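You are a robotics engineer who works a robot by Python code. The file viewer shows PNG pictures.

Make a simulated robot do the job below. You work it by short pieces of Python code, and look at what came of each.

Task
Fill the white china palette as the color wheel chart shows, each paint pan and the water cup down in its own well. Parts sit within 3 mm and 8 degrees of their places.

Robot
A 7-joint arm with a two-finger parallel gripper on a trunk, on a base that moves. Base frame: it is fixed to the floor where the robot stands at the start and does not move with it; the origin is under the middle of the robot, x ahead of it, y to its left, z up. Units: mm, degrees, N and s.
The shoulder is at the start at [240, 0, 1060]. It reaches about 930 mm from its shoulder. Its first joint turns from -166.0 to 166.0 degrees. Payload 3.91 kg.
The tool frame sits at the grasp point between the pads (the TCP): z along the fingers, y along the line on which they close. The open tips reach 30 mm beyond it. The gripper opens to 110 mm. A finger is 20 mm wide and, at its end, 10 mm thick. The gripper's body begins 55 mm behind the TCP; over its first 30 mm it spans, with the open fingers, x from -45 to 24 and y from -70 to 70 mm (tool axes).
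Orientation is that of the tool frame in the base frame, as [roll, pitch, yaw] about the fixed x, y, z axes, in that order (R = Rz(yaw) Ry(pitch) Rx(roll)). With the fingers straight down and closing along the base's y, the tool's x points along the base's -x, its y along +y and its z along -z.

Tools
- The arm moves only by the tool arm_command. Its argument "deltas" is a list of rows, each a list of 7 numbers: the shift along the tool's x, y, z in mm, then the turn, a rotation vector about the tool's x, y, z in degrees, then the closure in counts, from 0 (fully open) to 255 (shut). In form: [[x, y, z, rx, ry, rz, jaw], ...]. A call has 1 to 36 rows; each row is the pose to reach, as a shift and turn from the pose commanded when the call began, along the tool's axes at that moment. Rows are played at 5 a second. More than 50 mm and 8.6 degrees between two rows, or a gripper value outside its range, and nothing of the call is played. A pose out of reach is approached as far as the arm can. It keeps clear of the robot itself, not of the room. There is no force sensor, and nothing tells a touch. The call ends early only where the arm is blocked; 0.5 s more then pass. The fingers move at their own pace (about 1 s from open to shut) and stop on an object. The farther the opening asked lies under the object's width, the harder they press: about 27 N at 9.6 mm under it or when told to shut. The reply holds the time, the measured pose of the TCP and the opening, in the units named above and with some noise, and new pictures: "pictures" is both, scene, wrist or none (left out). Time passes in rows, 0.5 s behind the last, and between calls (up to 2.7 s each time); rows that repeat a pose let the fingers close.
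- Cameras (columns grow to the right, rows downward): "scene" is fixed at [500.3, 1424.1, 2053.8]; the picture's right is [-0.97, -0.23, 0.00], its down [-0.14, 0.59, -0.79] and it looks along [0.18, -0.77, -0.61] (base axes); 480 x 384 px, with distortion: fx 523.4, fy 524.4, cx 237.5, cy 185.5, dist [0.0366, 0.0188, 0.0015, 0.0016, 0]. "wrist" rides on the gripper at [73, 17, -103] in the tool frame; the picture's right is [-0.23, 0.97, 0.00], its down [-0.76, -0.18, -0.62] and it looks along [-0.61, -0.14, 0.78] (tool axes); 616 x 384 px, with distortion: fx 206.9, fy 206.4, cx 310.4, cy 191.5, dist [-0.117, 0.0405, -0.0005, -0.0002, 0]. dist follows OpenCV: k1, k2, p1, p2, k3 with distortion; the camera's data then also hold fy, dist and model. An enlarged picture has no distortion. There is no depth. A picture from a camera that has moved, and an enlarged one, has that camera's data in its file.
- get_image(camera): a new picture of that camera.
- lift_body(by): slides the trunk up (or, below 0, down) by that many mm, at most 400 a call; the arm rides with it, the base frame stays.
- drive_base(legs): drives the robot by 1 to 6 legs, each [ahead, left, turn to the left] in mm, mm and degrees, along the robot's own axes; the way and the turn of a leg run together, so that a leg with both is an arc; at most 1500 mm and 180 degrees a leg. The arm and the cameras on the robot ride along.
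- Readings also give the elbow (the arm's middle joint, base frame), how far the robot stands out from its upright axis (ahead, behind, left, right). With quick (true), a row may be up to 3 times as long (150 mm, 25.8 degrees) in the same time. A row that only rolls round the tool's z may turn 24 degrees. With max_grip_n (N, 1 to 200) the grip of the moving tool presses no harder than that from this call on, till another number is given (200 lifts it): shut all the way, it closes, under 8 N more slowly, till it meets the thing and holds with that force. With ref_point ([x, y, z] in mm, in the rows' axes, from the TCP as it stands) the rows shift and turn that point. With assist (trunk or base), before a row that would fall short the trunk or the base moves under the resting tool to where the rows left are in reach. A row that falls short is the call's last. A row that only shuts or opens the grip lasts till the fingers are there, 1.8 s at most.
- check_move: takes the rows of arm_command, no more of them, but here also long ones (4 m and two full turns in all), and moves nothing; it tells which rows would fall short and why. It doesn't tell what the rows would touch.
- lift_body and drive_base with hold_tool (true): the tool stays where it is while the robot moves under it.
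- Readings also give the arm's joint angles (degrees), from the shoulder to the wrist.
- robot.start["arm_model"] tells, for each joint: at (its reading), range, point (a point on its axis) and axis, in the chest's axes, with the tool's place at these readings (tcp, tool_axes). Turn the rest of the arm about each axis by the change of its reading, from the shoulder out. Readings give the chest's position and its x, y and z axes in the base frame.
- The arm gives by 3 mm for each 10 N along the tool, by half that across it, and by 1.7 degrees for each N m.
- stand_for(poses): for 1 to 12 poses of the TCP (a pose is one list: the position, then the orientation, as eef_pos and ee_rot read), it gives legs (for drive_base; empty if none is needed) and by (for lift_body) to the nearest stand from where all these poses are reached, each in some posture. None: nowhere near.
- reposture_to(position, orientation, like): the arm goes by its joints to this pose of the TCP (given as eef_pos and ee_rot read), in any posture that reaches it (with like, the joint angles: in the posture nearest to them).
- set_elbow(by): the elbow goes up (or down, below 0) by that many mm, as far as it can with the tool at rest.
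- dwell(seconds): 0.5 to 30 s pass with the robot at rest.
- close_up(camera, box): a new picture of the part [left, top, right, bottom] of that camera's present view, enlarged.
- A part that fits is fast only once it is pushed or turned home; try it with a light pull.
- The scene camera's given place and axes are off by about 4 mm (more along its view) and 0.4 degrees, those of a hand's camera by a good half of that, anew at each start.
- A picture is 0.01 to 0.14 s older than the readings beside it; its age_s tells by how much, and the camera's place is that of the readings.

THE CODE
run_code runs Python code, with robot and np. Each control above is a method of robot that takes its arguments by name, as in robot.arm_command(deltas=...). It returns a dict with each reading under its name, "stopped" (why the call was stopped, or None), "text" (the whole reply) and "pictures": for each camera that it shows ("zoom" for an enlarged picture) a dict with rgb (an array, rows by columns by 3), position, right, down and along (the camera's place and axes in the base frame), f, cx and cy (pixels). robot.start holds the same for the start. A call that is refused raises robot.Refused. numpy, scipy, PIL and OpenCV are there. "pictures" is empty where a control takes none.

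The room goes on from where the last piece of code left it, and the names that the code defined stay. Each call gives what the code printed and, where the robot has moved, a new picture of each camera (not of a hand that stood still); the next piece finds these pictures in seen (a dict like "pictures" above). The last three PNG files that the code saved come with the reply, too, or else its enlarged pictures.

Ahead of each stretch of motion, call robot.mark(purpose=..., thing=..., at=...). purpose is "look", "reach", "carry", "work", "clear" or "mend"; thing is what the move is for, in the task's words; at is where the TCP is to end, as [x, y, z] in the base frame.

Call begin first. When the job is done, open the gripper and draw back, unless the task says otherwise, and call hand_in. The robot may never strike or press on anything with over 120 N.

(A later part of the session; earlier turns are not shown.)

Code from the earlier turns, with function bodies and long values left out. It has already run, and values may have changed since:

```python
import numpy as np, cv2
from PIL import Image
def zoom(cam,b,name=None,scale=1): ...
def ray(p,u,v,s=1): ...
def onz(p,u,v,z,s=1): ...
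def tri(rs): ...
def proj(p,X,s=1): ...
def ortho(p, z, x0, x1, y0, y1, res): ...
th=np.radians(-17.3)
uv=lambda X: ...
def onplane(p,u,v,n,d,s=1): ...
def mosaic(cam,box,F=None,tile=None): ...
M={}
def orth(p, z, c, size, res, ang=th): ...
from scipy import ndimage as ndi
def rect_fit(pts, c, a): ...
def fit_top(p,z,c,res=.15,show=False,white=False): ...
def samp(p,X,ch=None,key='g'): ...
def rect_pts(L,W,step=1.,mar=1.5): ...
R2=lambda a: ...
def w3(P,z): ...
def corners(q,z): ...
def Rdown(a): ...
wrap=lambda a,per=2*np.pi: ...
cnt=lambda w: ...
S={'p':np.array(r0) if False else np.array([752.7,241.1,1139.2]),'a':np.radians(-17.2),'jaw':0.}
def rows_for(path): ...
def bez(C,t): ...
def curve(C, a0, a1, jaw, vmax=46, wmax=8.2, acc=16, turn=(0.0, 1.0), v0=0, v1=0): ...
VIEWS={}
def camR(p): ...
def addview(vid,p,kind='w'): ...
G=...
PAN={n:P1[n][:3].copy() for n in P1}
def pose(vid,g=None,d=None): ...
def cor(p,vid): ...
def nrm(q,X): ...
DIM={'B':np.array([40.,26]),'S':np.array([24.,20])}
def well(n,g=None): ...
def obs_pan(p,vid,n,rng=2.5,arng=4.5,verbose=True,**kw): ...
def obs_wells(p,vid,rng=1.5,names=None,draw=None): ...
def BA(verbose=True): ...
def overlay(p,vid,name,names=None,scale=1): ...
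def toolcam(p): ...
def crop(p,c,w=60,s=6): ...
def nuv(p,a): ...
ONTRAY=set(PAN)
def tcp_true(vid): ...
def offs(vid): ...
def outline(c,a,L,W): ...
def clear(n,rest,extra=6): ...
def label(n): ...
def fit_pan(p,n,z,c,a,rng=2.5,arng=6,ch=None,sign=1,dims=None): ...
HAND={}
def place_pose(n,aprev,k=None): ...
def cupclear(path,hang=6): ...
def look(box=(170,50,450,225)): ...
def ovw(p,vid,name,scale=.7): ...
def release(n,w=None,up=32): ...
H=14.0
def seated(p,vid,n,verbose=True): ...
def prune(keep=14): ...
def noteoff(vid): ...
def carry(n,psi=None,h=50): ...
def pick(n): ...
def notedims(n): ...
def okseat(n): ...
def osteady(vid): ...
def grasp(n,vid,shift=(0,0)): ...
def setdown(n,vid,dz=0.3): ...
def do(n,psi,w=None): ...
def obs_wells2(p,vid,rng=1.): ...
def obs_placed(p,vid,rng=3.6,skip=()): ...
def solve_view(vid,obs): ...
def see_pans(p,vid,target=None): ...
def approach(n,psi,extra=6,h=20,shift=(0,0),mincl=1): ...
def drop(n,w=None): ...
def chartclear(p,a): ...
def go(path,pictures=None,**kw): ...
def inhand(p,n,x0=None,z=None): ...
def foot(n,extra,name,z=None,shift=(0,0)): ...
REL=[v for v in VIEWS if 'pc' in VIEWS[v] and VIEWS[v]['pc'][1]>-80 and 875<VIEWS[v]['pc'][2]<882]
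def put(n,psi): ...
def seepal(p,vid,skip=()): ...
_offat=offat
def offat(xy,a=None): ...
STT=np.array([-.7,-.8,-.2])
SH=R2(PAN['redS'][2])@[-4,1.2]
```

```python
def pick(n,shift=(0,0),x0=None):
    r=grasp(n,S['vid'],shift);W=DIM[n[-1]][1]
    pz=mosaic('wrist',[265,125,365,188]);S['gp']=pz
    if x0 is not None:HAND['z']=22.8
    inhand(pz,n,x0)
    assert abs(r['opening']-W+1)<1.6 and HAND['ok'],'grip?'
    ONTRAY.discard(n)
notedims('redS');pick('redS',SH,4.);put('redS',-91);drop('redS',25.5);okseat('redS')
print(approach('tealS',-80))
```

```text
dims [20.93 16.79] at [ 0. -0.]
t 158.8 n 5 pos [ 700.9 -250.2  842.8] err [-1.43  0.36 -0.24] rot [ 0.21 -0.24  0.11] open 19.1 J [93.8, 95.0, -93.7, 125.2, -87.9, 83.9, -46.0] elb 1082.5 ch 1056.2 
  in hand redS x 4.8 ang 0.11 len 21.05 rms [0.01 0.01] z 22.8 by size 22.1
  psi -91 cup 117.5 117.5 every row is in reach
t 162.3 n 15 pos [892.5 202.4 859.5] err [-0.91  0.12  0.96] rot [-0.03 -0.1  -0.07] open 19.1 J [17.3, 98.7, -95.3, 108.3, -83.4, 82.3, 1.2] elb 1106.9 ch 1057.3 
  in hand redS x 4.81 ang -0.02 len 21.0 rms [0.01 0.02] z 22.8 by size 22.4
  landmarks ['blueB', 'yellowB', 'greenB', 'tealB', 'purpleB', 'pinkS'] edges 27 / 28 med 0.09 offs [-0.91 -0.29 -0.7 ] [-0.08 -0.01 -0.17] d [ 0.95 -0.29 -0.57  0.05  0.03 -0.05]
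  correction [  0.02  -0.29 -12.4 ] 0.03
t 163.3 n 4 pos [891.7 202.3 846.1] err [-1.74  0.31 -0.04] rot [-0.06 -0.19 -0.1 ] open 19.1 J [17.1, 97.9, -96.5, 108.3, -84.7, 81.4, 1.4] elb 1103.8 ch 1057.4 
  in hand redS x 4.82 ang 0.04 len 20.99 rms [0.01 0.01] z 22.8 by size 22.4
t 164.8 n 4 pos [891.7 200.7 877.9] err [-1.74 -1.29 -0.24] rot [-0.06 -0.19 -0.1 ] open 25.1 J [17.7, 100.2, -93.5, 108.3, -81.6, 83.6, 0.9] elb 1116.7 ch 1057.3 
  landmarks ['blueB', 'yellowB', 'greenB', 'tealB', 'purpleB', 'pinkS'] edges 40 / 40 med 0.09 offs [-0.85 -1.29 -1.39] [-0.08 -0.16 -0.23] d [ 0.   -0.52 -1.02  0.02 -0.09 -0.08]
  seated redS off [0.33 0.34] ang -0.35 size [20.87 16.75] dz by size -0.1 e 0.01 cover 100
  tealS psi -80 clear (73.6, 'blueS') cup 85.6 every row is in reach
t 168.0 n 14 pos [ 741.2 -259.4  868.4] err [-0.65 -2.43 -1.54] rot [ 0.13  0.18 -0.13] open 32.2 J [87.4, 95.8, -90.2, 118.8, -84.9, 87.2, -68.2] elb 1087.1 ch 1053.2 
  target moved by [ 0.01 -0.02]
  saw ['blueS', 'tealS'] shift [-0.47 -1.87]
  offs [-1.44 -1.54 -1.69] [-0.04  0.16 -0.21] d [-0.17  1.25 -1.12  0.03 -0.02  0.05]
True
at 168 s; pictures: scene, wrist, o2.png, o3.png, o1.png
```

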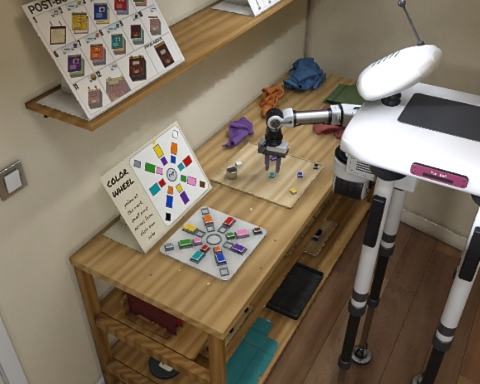

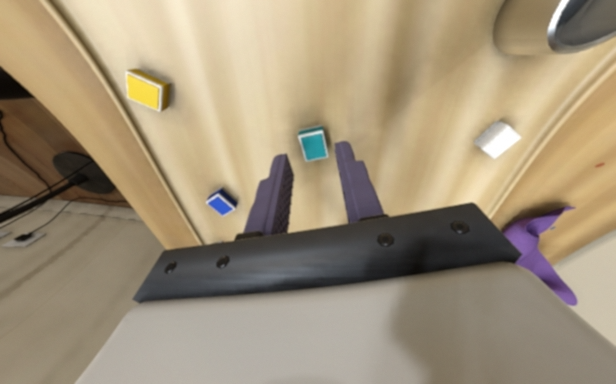

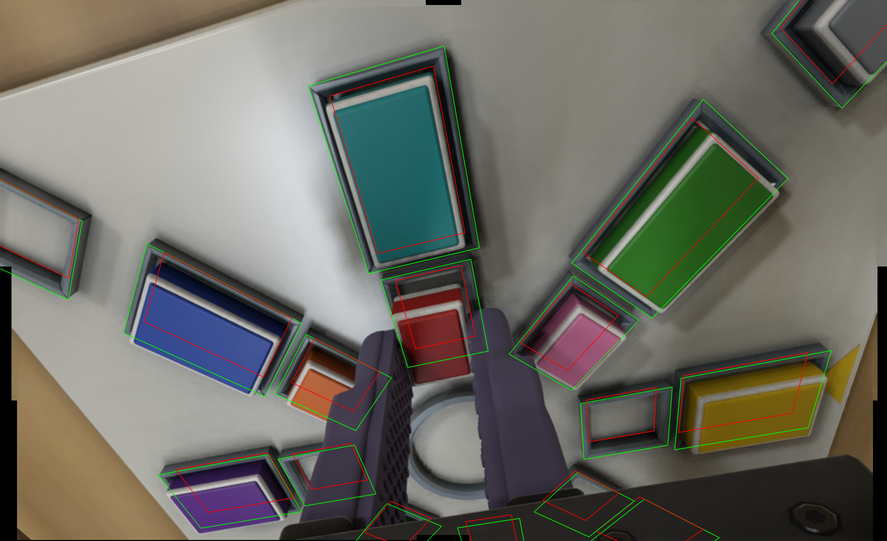

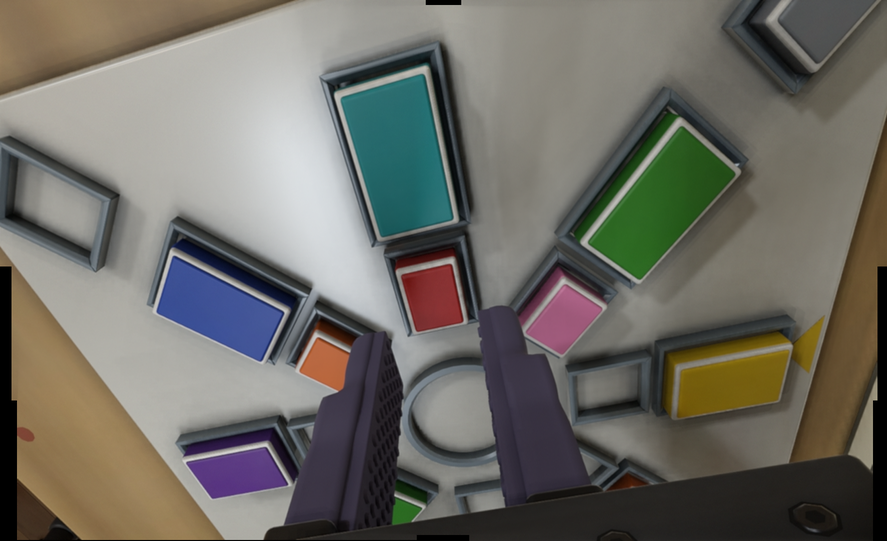

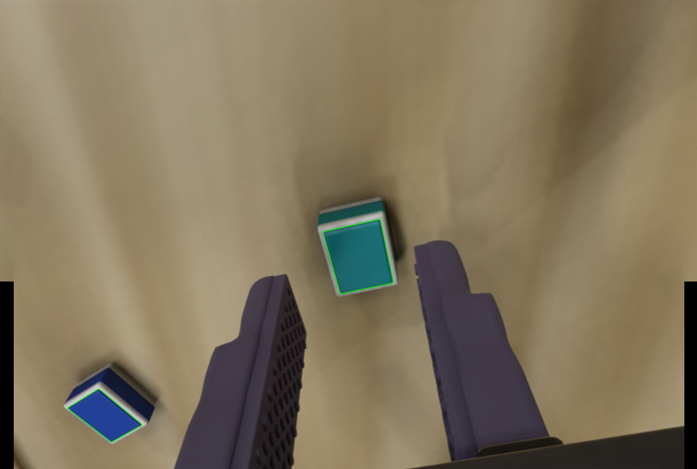

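```python
do('tealS',-91,28)
print(approach('blueS',-61))
```

```text
dims [20.97 16.79] at [-0.  0.]
t 170.4 n 5 pos [ 741.4 -257.8  843.1] err [-0.68 -1.04 -0.29] rot [ 0.03  0.2  -0.06] open 19.2 J [87.1, 94.2, -93.3, 118.8, -87.9, 85.3, -67.8] elb 1077.8 ch 1053.2 
  in hand tealS x 0.65 ang 0.24 len 21.13 rms [0.01 0.01] z 22.4 by size 21.4
  psi -91 cup 85.4 85.4 every row is in reach
t 173.2 n 12 pos [858.7  94.7 859.2] err [ 0.19 -1.25  0.66] rot [0.25 0.13 0.17] open 19.2 J [35.7, 98.4, -93.8, 119.9, -84.3, 82.4, -5.8] elb 1108.0 ch 1056.8 
  in hand tealS x 0.66 ang 0.21 len 21.05 rms [0.01 0.01] z 22.4 by size 21.9
  landmarks ['orangeB', 'pinkB', 'greenS', 'brownS'] edges 36 / 46 med 0.09 offs [-0.66 -1.2  -0.16] [0.23 0.1  0.13] d [-0.69 -0.92  0.25  0.02 -0.    0.04]
  correction [  0.04   0.09 -13.  ] -0.09
t 174.3 n 4 pos [858.7  95.3 846.9] err [ 0.15 -0.74  1.36] rot [0.19 0.25 0.26] open 19.2 J [35.4, 97.6, -95.3, 119.8, -85.6, 81.6, -5.7] elb 1103.2 ch 1056.8 
  in hand tealS x 0.66 ang 0.23 len 21.04 rms [0.01 0.01] z 22.4 by size 21.9
t 175.7 n 4 pos [857.   94.9 878.3] err [-1.55 -1.14  0.76] rot [ 0.16 -0.16 -0.24] open 28.2 J [36.2, 100.0, -91.5, 120.0, -82.2, 83.5, -5.7] elb 1121.3 ch 1056.8 
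  landmarks ['orangeB', 'redB', 'pinkB', 'greenS', 'brownS'] edges 42 / 55 med 0.11 offs [-0.24 -1.94 -1.01] [ 0.33 -0.42 -0.01] d [ 0.15 -0.36 -1.22  0.11 -0.12  0.15]
  seated tealS off [0.32 0.19] ang 0.27 size [20.92 16.81] dz by size 0.3 e 0.01 cover 100
  blueS psi -61 clear (49.0, 'blackS') cup 145.4 every row is in reach
t 178.8 n 13 pos [ 631.  -284.   870.3] err [-1.1  -0.69  0.36] rot [-0.1  -0.02 -0.14] open 32.3 J [106.5, 92.8, -88.0, 127.8, -86.6, 89.9, -97.9] elb 1077.0 ch 1055.4 
  target moved by [-0.01 -0.  ]
  saw ['blueS'] shift [-0.53 -0.43]
  offs [-0.1  -0.74  0.63] [-0.09 -0.04 -0.01] d [ 0.51  0.19 -0.46  0.01 -0.01 -0.01]
True
at 179 s; pictures: scene, wrist, o2.png, o3.png, o1.png
```

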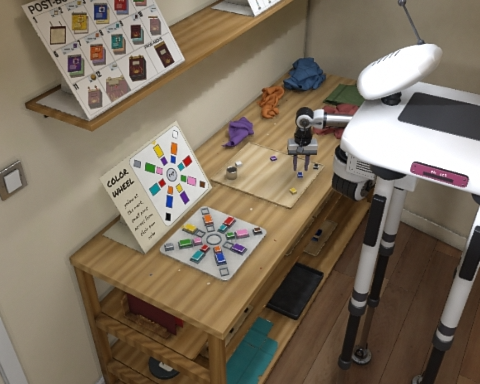

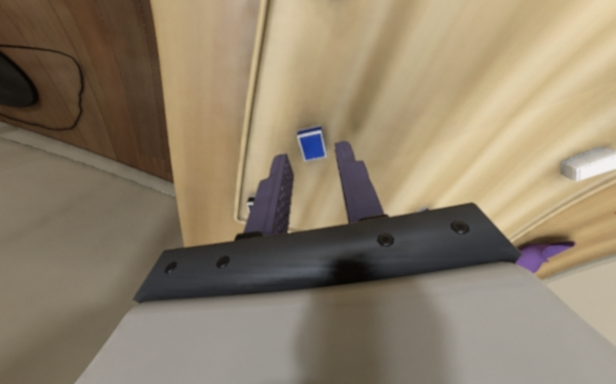

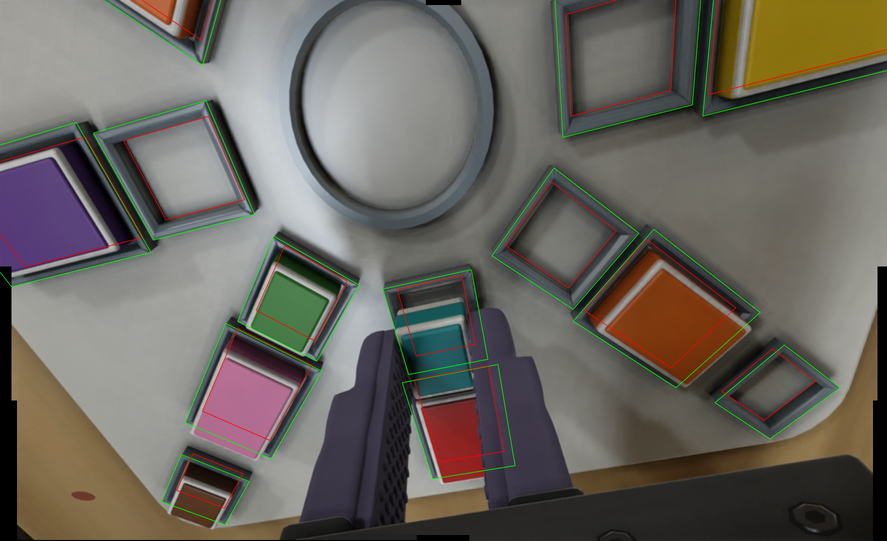

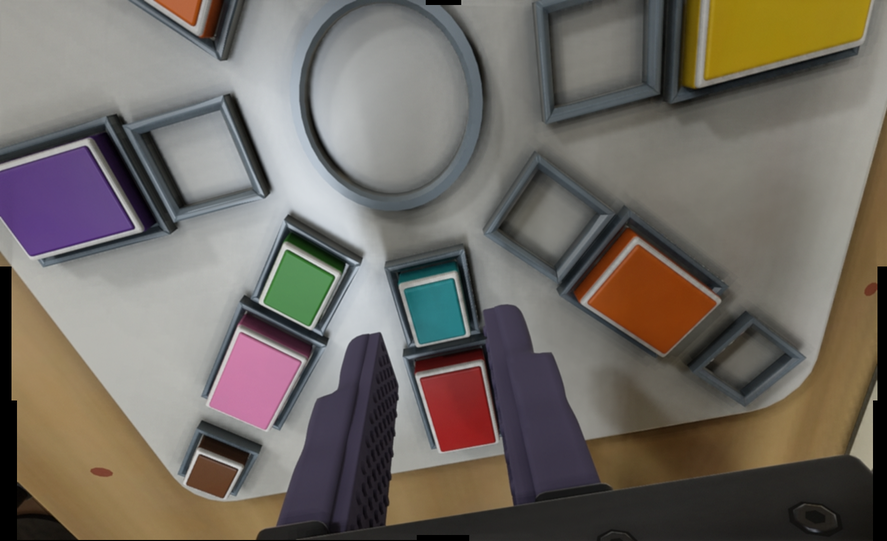

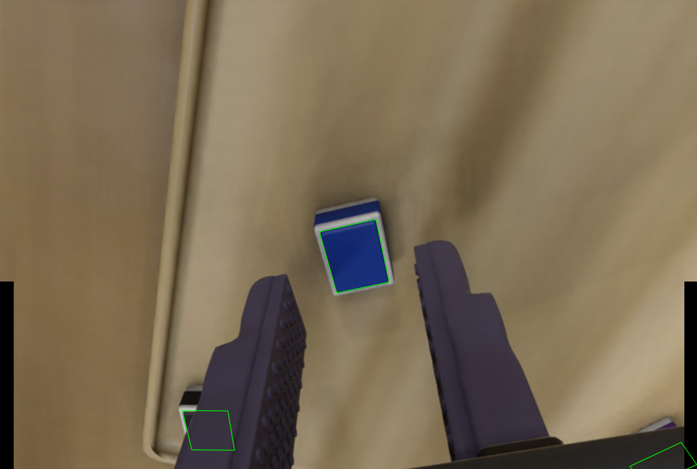

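```python
do('blueS',-46,28)
print(approach('purpleS',-123))
```

```text
dims [21.04 16.84] at [-0.  0.]
t 181.2 n 5 pos [ 630.6 -282.4  841.8] err [-1.31  0.93 -0.89] rot [-0.12  0.08 -0.18] open 19.2 J [106.6, 91.1, -91.9, 128.1, -90.4, 87.9, -97.7] elb 1059.6 ch 1055.4 
  in hand blueS x -1.09 ang -0.07 len 21.13 rms [0.01 0.01] z 22.6 by size 22.1
  psi -46 cup 130.9 130.9 every row is in reach
t 184.5 n 14 pos [902.1  99.5 857. ] err [-0.19 -1.52 -1.54] rot [ 0.04 -0.09 -0.27] open 19.2 J [31.3, 95.9, -92.5, 111.1, -85.6, 85.4, -54.2] elb 1087.9 ch 1052.9 
  in hand blueS x -1.07 ang -0.11 len 21.07 rms [0.01 0.01] z 22.6 by size 22.5
  landmarks ['yellowB', 'redB', 'greenS', 'tealS'] edges 28 / 30 med 0.08 offs [ 1.01 -0.95 -1.23] [-0.   -0.23 -0.39] d [ 0.26  0.06 -1.17  0.    0.02 -0.02]
  correction [ -0.47  -0.09 -12.39] 0.22
t 185.8 n 4 pos [901.9 101.  845.3] err [ 0.08  0.07 -0.85] rot [ 0.09 -0.18  0.01] open 19.2 J [31.3, 95.1, -93.8, 111.4, -86.8, 84.5, -54.4] elb 1083.3 ch 1052.8 
  in hand blueS x -1.07 ang -0.07 len 21.05 rms [0.01 0.01] z 22.6 by size 22.6
t 187.5 n 4 pos [901.7 101.3 877.6] err [-0.12  0.37 -0.55] rot [ 0.09 -0.18  0.01] open 28.3 J [31.5, 97.4, -90.6, 111.1, -83.4, 86.7, -54.8] elb 1098.9 ch 1052.8 
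  landmarks ['orangeB', 'yellowB', 'redB', 'pinkS', 'greenS', 'tealS'] edges 36 / 45 med 0.08 offs [ 0.64 -0.5  -0.58] [-0.04 -0.29 -0.09] d [ 0.41 -0.17 -1.03 -0.01 -0.08 -0.03]
  seated blueS off [-0.35  0.38] ang 0.12 size [20.89 16.74] dz by size -0.1 e 0.01 cover 100
  purpleS psi -123 clear (99, None) cup 39.2 every row is in reach
t 190.9 n 14 pos [ 753.3 -377.4  871.1] err [-2.09 -0.31  1.16] rot [0.08 0.06 0.06] open 32.2 J [85.0, 96.4, -93.0, 97.9, -84.0, 86.2, -45.0] elb 1096.0 ch 1056.2 
  target moved by [0.01 0.  ]
  saw ['purpleS'] shift [0.92 0.03]
  offs [-1.78 -1.08  0.09] [ 0.04  0.13 -0.01] d [-0.9  -0.03 -0.    0.    0.01 -0.03]
True
at 191 s; pictures: scene, wrist, o2.png, o3.png, o1.png
```

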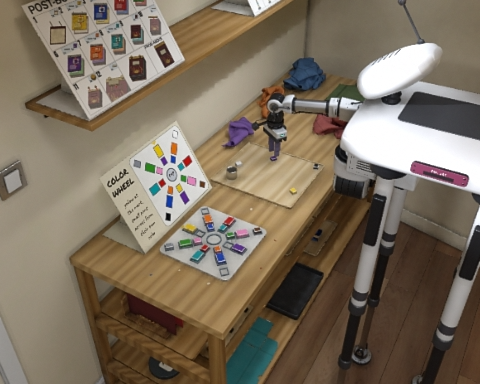

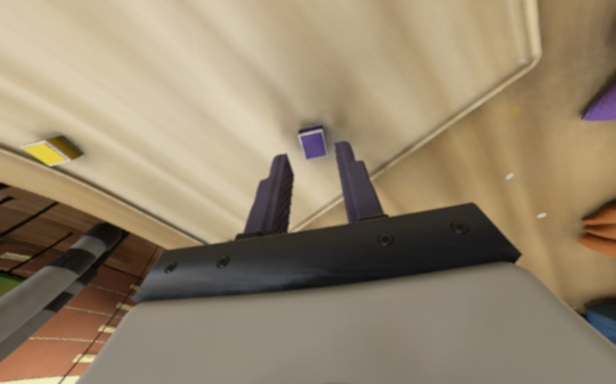

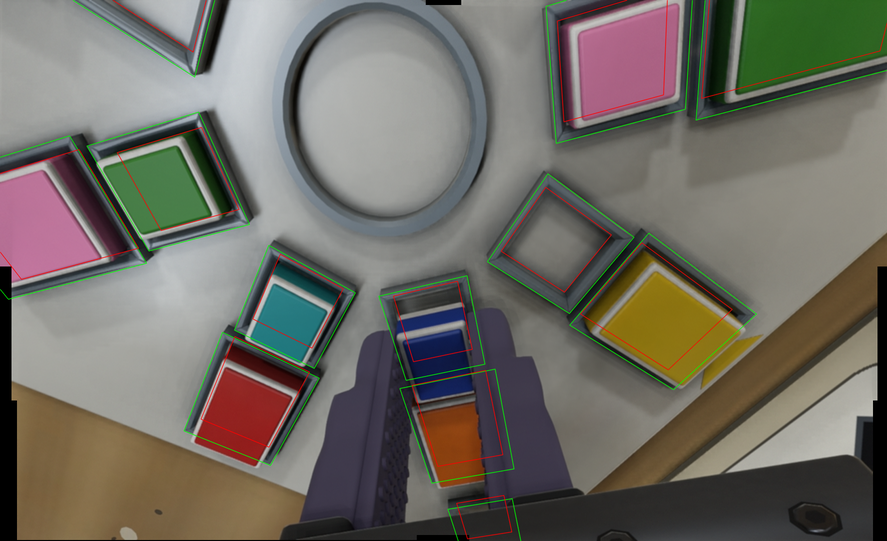

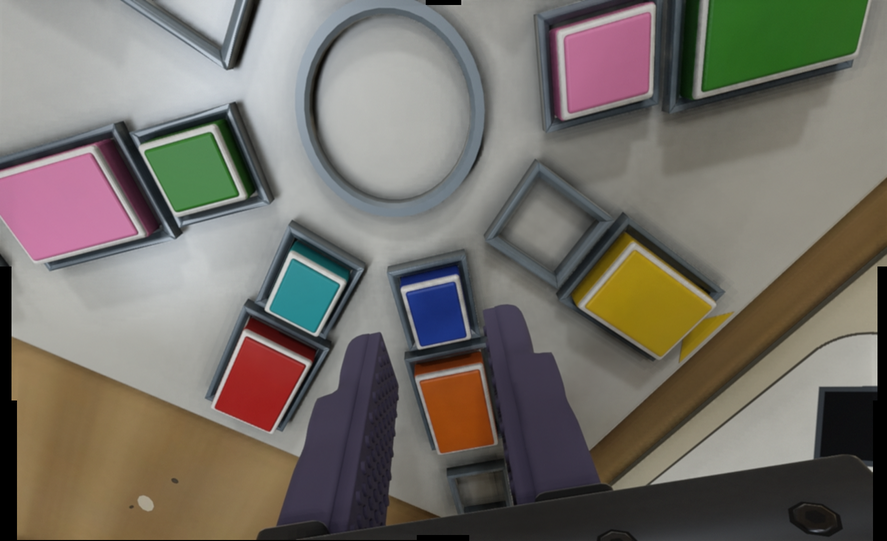

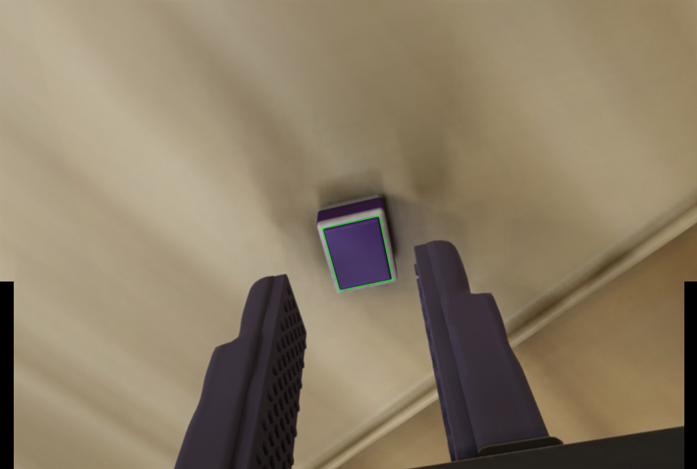

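```python
do('purpleS',-181,28)
pw,vw=M['wh1'];o,f=orth(cor(pw,vw),G['zt'][0],PAN['whiteS'][:2],44,.055,PAN['whiteS'][2])
o=np.clip((o.astype(float)-60)*2.2,0,255).astype(np.uint8);cv2.rectangle(o,(int(400-8.4/.055),int(400-10.4/.055)),(int(400+8.4/.055),int(400+10.4/.055)),(0,255,0),1);Image.fromarray(o).save('o1.png');print(PAN['whiteS'],R2(PAN['whiteS'][2]).T@(cor(pw,vw)['position'][:2]-PAN['whiteS'][:2]))
```

```text
dims [21.01 16.85] at [-0.  0.]
t 193.3 n 5 pos [ 754.8 -377.9  843.1] err [-0.92 -0.9   0.24] rot [ 0.    0.   -0.07] open 19.5 J [84.7, 94.3, -94.8, 97.8, -86.3, 84.7, -44.7] elb 1082.8 ch 1053.1 
  in hand purpleS x 0.08 ang -0.03 len 21.15 rms [0.01 0.01] z 22.5 by size 21.7
  psi -181 cup 32.4 32.4 every row is in reach
t 196.9 n 16 pos [930.8 132.4 859.7] err [-0.72 -1.29  1.16] rot [ 0.28 -0.09 -0.2 ] open 19.5 J [24.0, 101.1, -97.8, 104.1, -80.9, 79.7, 79.7] elb 1120.1 ch 1056.6 
  in hand purpleS x 0.17 ang 0.22 len 21.14 rms [0.02 0.01] z 22.5 by size 21.7
  landmarks ['orangeB', 'yellowB', 'greenB', 'redB', 'tealB', 'tealS', 'blueS'] edges 16 / 16 med 0.1 offs [-1.9  -0.49 -0.82] [ 0.14 -0.07 -0.28] d [-1.61  0.06 -0.98 -0.14 -0.08 -0.01]
  correction [  0.38  -0.14 -12.7 ] 0.29
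t 198.2 n 4 pos [930.5 133.5 845.9] err [-1.4  -0.05  0.05] rot [0.22 0.03 0.01] open 19.5 J [23.8, 100.2, -98.9, 104.1, -82.0, 78.9, 79.3] elb 1112.4 ch 1056.6 
  in hand purpleS x 0.15 ang 0.02 len 21.13 rms [0.02 0.01] z 22.5 by size 21.8
t 199.8 n 4 pos [930.4 133.5 877.9] err [-1.5  -0.05  0.05] rot [ 0.19 -0.06  0.11] open 28.2 J [24.3, 102.5, -96.1, 104.0, -79.1, 81.0, 78.8] elb 1128.9 ch 1056.6 
  landmarks ['orangeB', 'yellowB', 'greenB', 'redB', 'tealB', 'greyS', 'tealS'] edges 19 / 19 med 0.12 offs [-1.52 -1.03 -2.04] [ 0.22 -0.1   0.01] d [-0.8   1.24 -1.21 -0.04 -0.13 -0.03]
  seated purpleS off [-0.4  0.1] ang 0.37 size [20.9  16.81] dz by size 0.3 e 0.01 cover 100
[ 889.32 -306.53    0.69] [-57.81  93.72]
at 200 s; pictures: scene, wrist, o2.png, o3.png, o1.png
```

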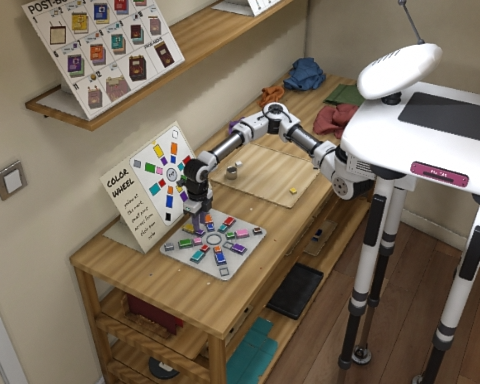

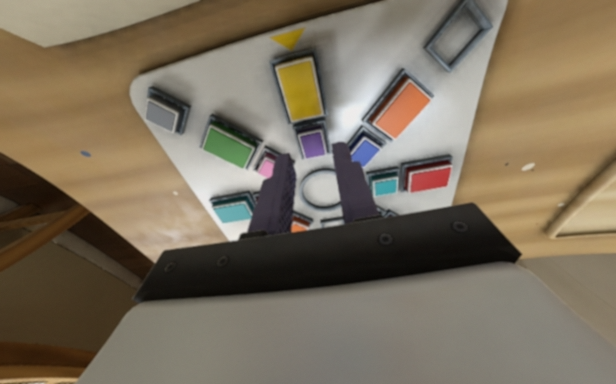

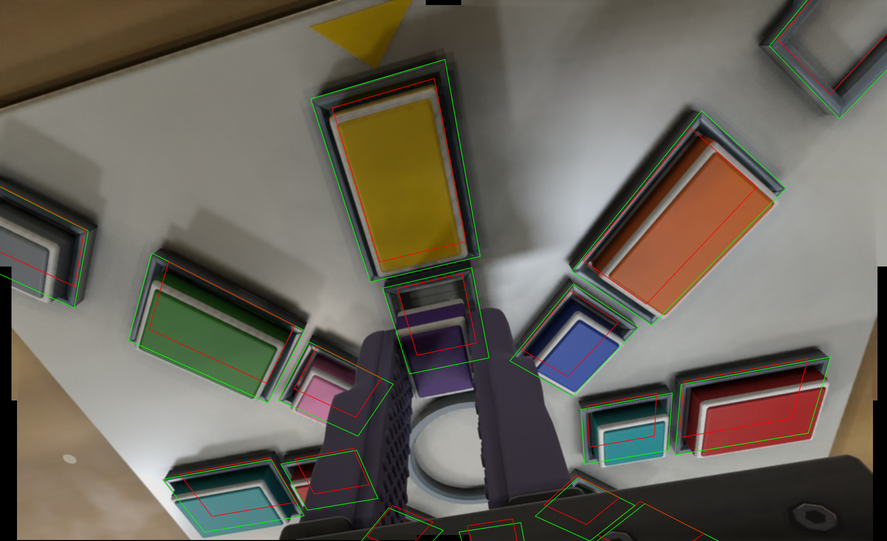

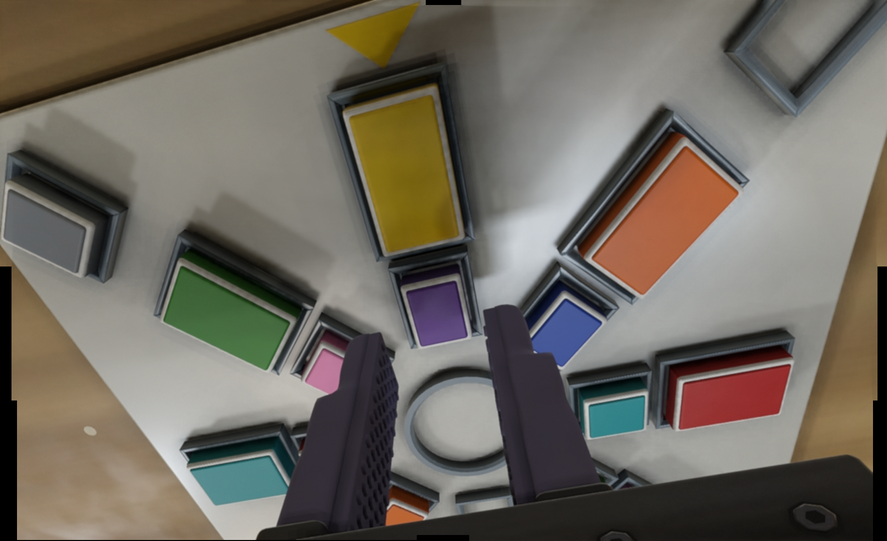

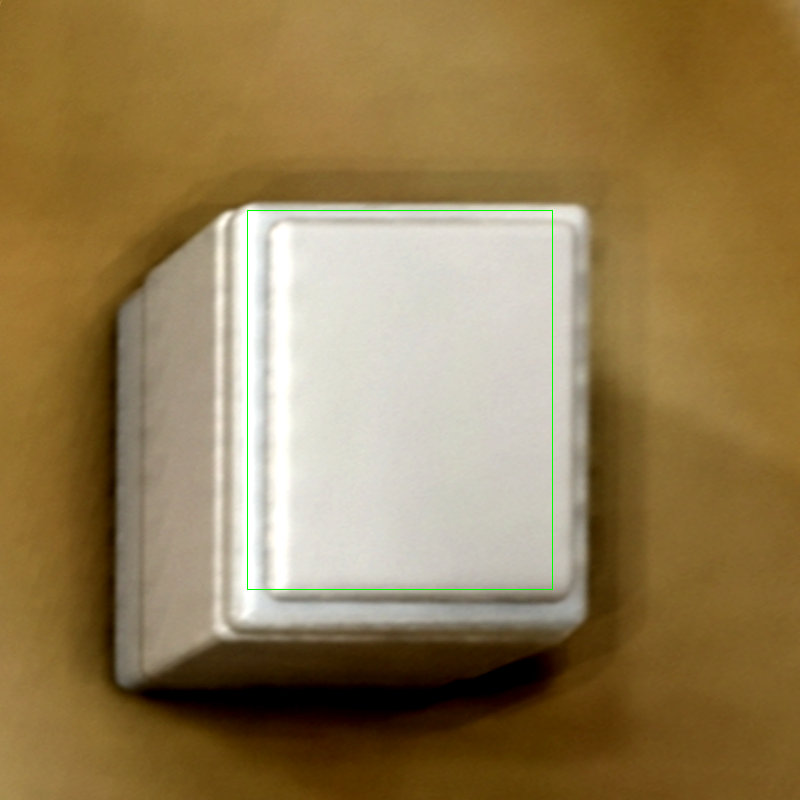

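```python
PAN['whiteS'][:2]=f(421,410)
approach('whiteS',-123)
def whiteview(q,z,c,a,name):
    o,f=orth(q,z,c,44,.055,a);m=np.median(o[330:470,330:470]);o=np.clip((o.astype(float)-m)*3+150,0,255).astype(np.uint8)
    for x in(-8.4,8.4):
        for y in(-10.42,10.42):cv2.drawMarker(o,(int(round(399.5+x/.055)),int(round(399.5+y/.055))),(255,0,0),cv2.MARKER_CROSS,40)
    Image.fromarray(o).save(name);return f
pz=mosaic('wrist',[265,112,365,176]);f=whiteview(cor(pz,S['vid']),G['zt'][0],PAN['whiteS'][:2],S['a'],'o2.png')
```

```text
whiteS psi -123 clear (35.2, 'cup') cup 6.9 every row is in reach
t 202.7 n 13 pos [ 888.7 -308.7  868.8] err [-1.62 -1.69 -1.14] rot [ 0.13 -0.15  0.2 ] open 32.2 J [64.3, 96.3, -94.1, 86.9, -83.3, 86.2, -34.6] elb 1094.4 ch 1057.3 
  offs [-1.3  -0.76 -0.01] [ 0.2  -0.05  0.01] d [0. 0. 0. 0. 0. 0.]
at 203 s; pictures: scene, wrist, o1.png, o2.png
```

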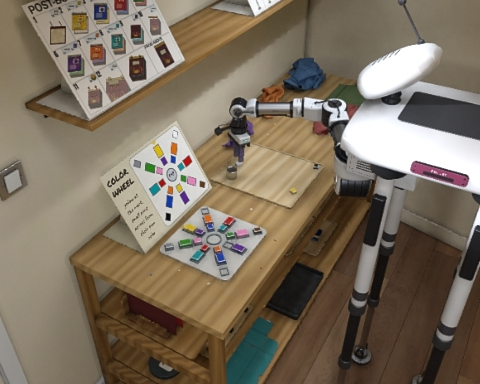

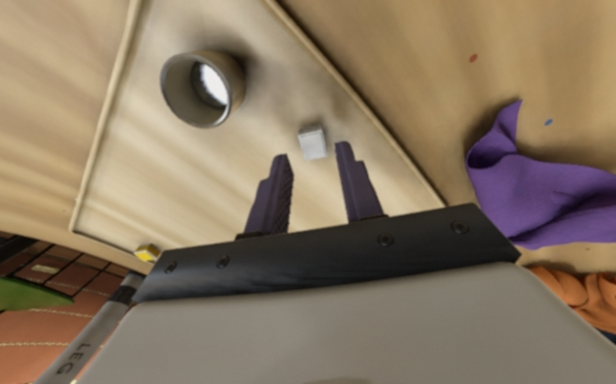

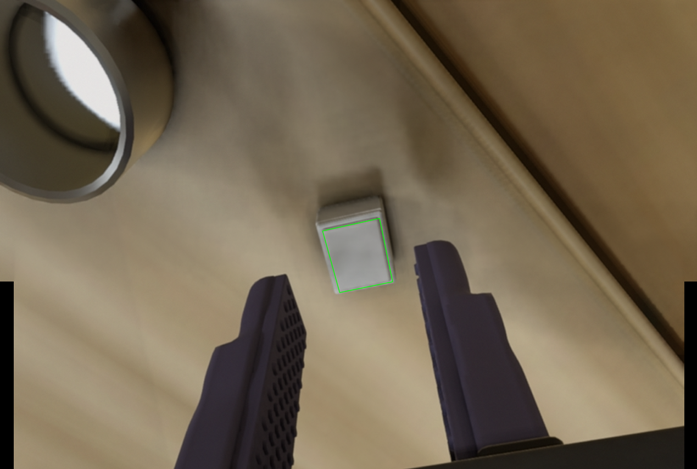

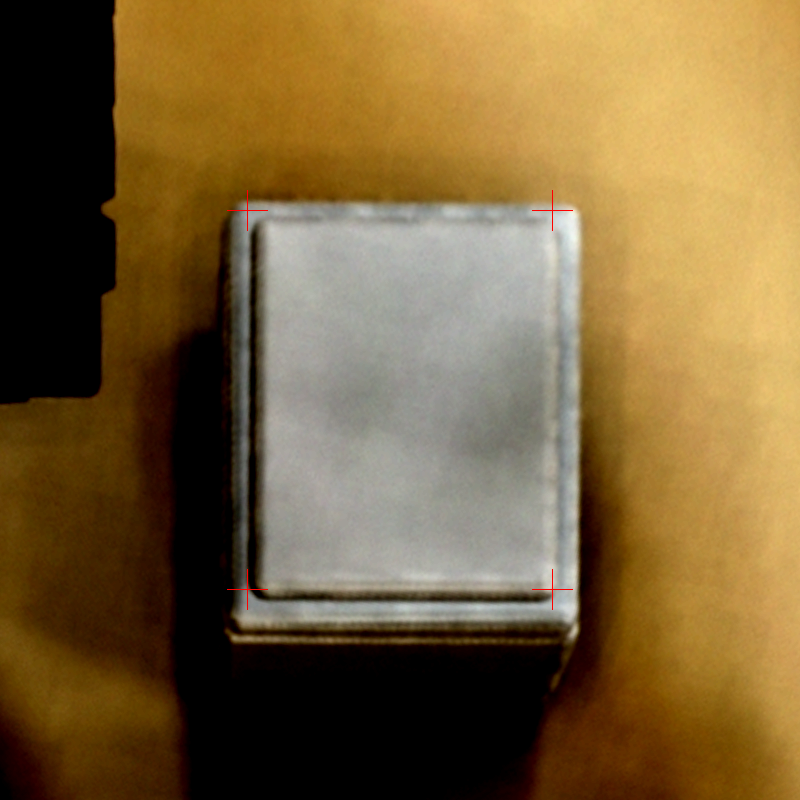

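```python
dd=f(404,409)-PAN['whiteS'][:2];VIEWS[S['vid']]['d'][:2]-=dd*.6;PAN['whiteS'][:2]+=dd*.4
M['cup3']=(mosaic('wrist',[150,40,255,135]),S['vid'])
r=grasp('whiteS',S['vid'])
pz=mosaic('wrist',[265,125,365,188]);f=whiteview(toolcam(pz),22.6,[0,0],np.pi,'o2.png')
```

```text
t 205.1 n 5 pos [ 887.7 -307.5  844.3] err [-2.95 -0.78  1.41] rot [ 0.06 -0.08  0.2 ] open 19.5 J [64.2, 94.4, -96.0, 87.3, -85.2, 84.2, -34.0] elb 1081.7 ch 1057.3
at 205 s; pictures: scene, wrist, o2.png
```

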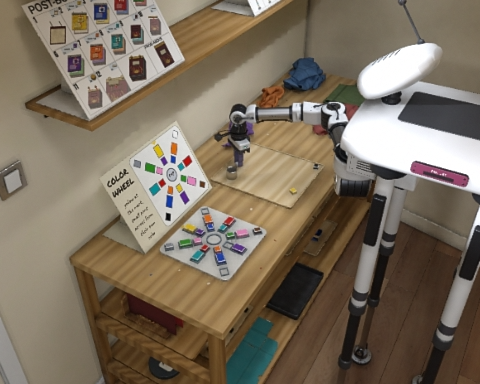

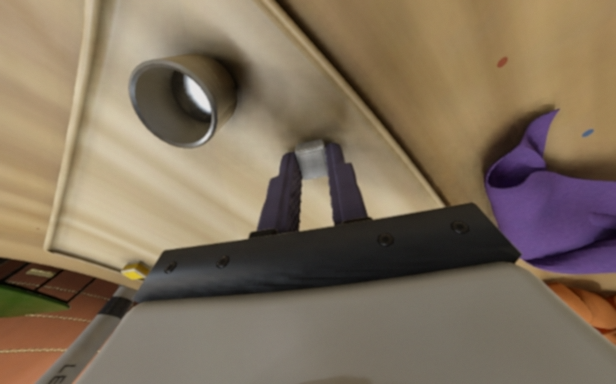

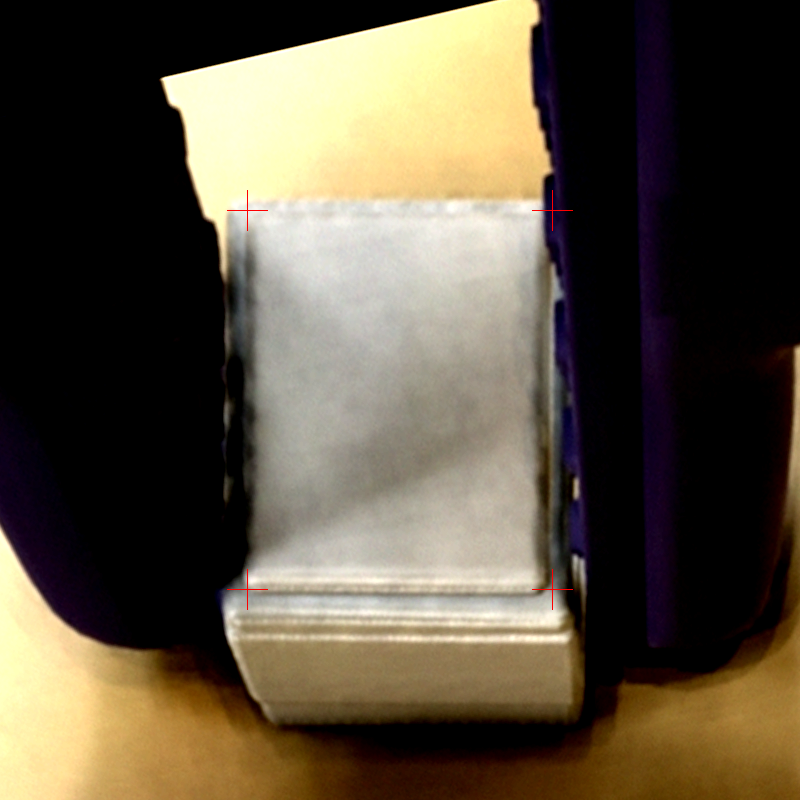

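```python
HAND.update(n='whiteS',xy=np.array([.3,-.15]),a=0.,z=22.6,ok=True);ONTRAY.discard('whiteS')
carry('whiteS',-46)
p,vid=look((150,30,480,235));print(seepal(p,vid));ovw(p,vid,'o1.png',.5)
pz=mosaic('wrist',[265,125,365,188]);f=whiteview(toolcam(pz),22.6,[0,0],np.pi,'o2.png')
```

```text
psi -46 cup 11.7 8.0 every row is in reach
t 208.4 n 14 pos [947.1  10.  860.1] err [-0.11 -2.36  1.56] rot [ 0.22 -0.22 -0.11] open 19.5 J [37.6, 94.8, -92.7, 102.1, -86.0, 86.1, -69.6] elb 1083.0 ch 1057.0 
  landmarks ['orangeB'] edges 9 / 9 med 0.15 offs [ 0.6  -2.9  -0.41] [-0.02 -0.31 -0.53] d [ 0.54 -1.77 -0.4  -0.08 -0.   -0.28]
True
at 208 s; pictures: scene, wrist, o1.png, o2.png
```

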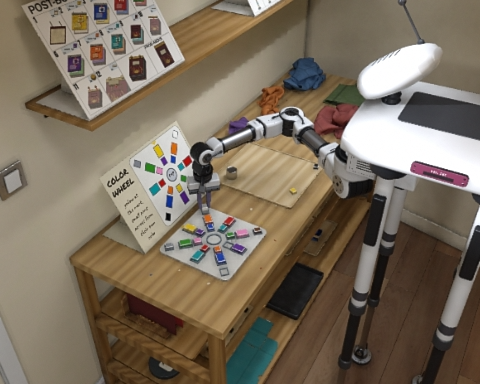

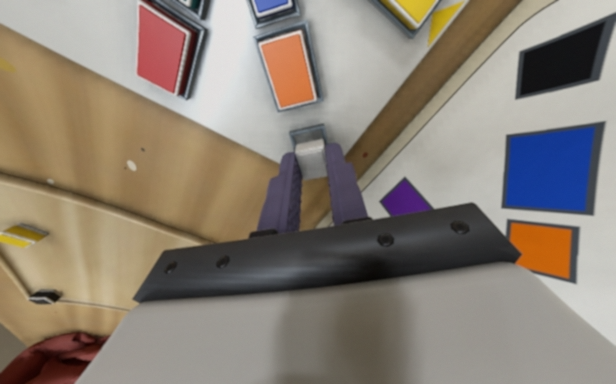

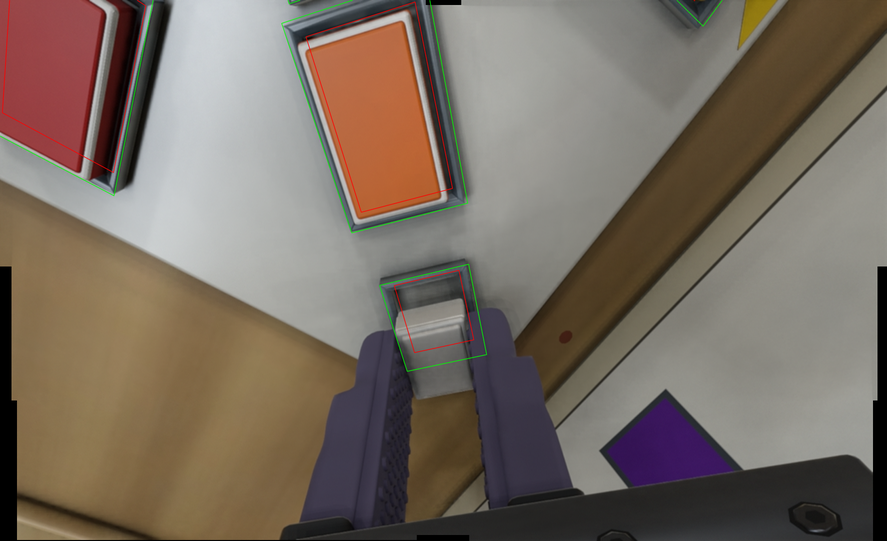

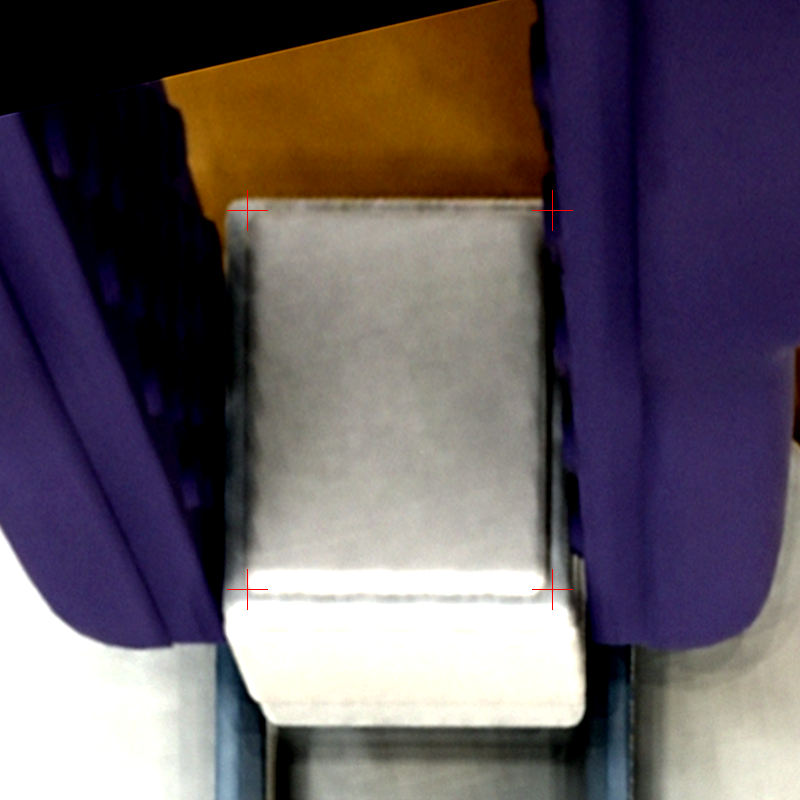

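```python
setdown('whiteS',S['vid'])
pz=mosaic('wrist',[265,125,365,188]);whiteview(toolcam(pz),22.6,[0,0],np.pi,'o1.png')
# far edge of the pan in the hand, to catch a slip
xs=np.arange(-14,-8,.05);v=samp(toolcam(pz),w3(np.stack(np.meshgrid(xs,np.linspace(-5,5,11)),-1),22.6),2).mean(0);e=xs[np.argmax(ndi.gaussian_filter1d(v,3,order=1,mode='nearest'))];print('far edge',e)
assert abs(e+11.05)<.6
release('whiteS')
p,vid=look((150,30,480,235));print(seepal(p,vid))
pz=mosaic('wrist',[265,108,365,172]);f=whiteview(cor(pz,vid),G['pal'][3]+H,well('whiteS')[0],S['a'],'o2.png');Image.fromarray(pz['rgb']).save('o3.png')
```

```text
correction [ -0.53   0.32 -12.69] 0.32
t 209.5 n 4 pos [946.5  11.4 845.7] err [-0.18 -1.28 -0.16] rot [0.09 0.27 0.07] open 19.5 J [37.2, 93.9, -94.0, 102.0, -86.9, 85.4, -69.8] elb 1080.0 ch 1057.0 
far edge -11.049999999999958
t 211.1 n 4 pos [947.2  12.6 878.2] err [ 0.52 -0.08  0.34] rot [0.13 0.18 0.07] open 32.2 J [37.5, 96.2, -91.2, 101.9, -84.1, 87.6, -70.0] elb 1095.1 ch 1057.0 
  landmarks ['orangeB'] edges 9 / 10 med 0.05 offs [-0.32 -0.87 -1.36] [-0.02  0.12 -0.18] d [-0.28  0.1  -1.32  0.02  0.02 -0.03]
True
at 211 s; pictures: scene, wrist, o1.png, o2.png, o3.png
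```

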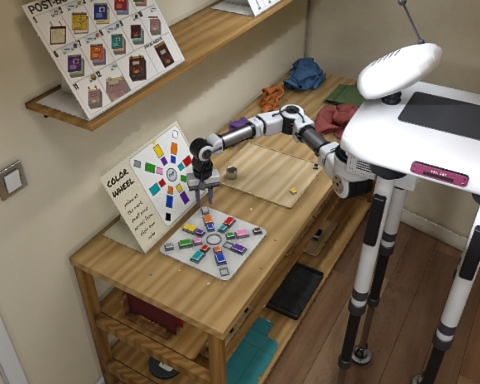

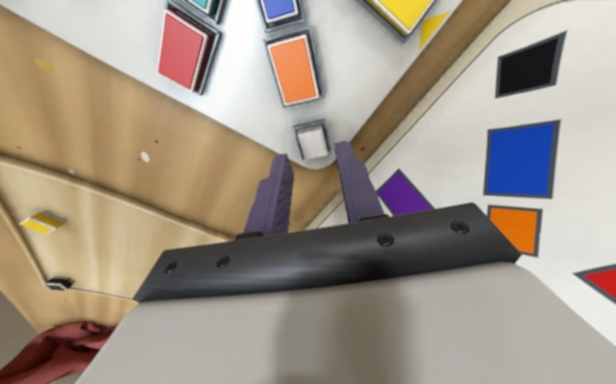

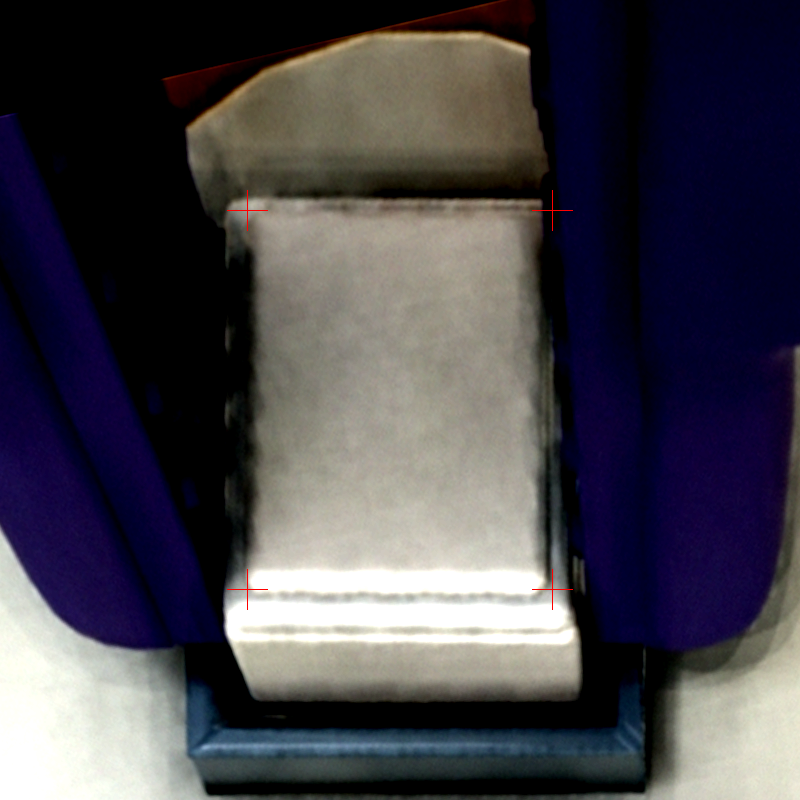

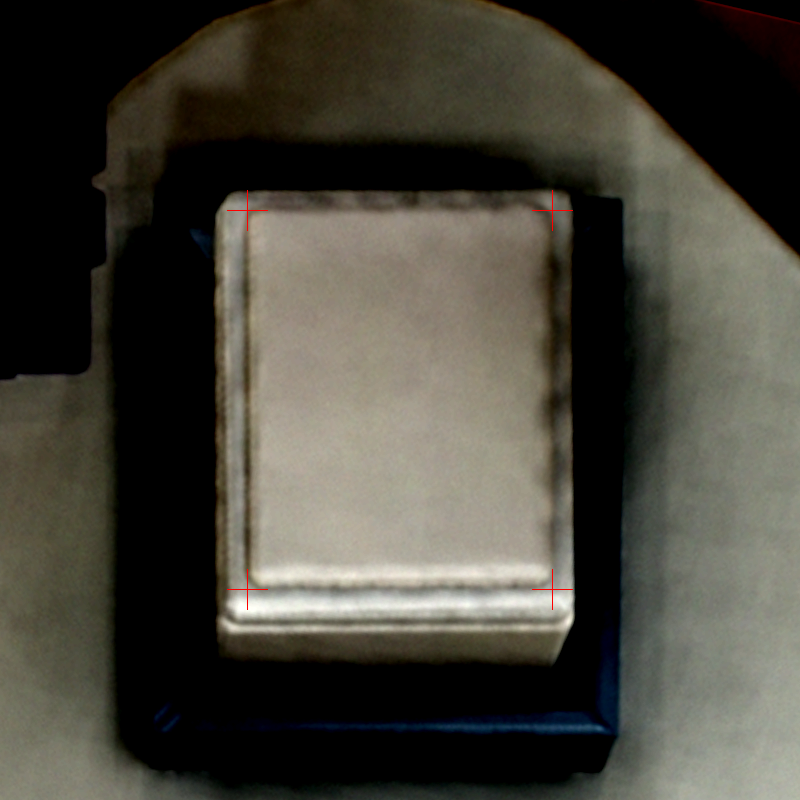

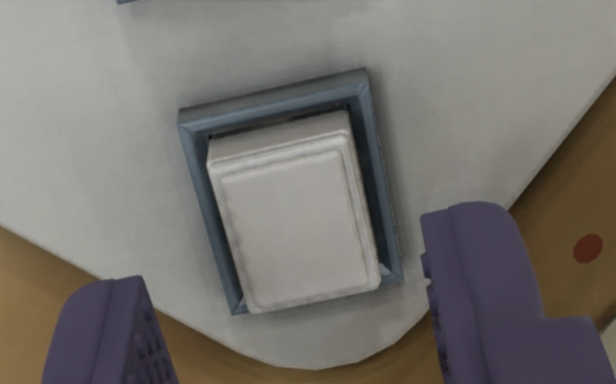

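```python
print(approach('blackS',-74));foot('blackS',6,'o2.png')
```

```text
blackS psi -74 clear (99, None) cup 81.3 every row is in reach
t 214.6 n 15 pos [ 573.2 -356.6  869.5] err [-2.08 -2.16 -0.44] rot [ 0.19 -0.21  0.27] open 32.2 J [114.3, 93.3, -88.8, 119.6, -86.4, 89.4, -100.4] elb 1076.4 ch 1054.7 
  target moved by [-0.01 -0.  ]
  saw ['blackS'] shift [-0.61 -0.08]
  offs [-1.5  -1.55 -1.5 ] [ 0.17 -0.07  0.15] d [ 0.59  0.06 -0.03  0.01 -0.01  0.01]
True
at 215 s; pictures: scene, wrist, o1.png, o2.png
```

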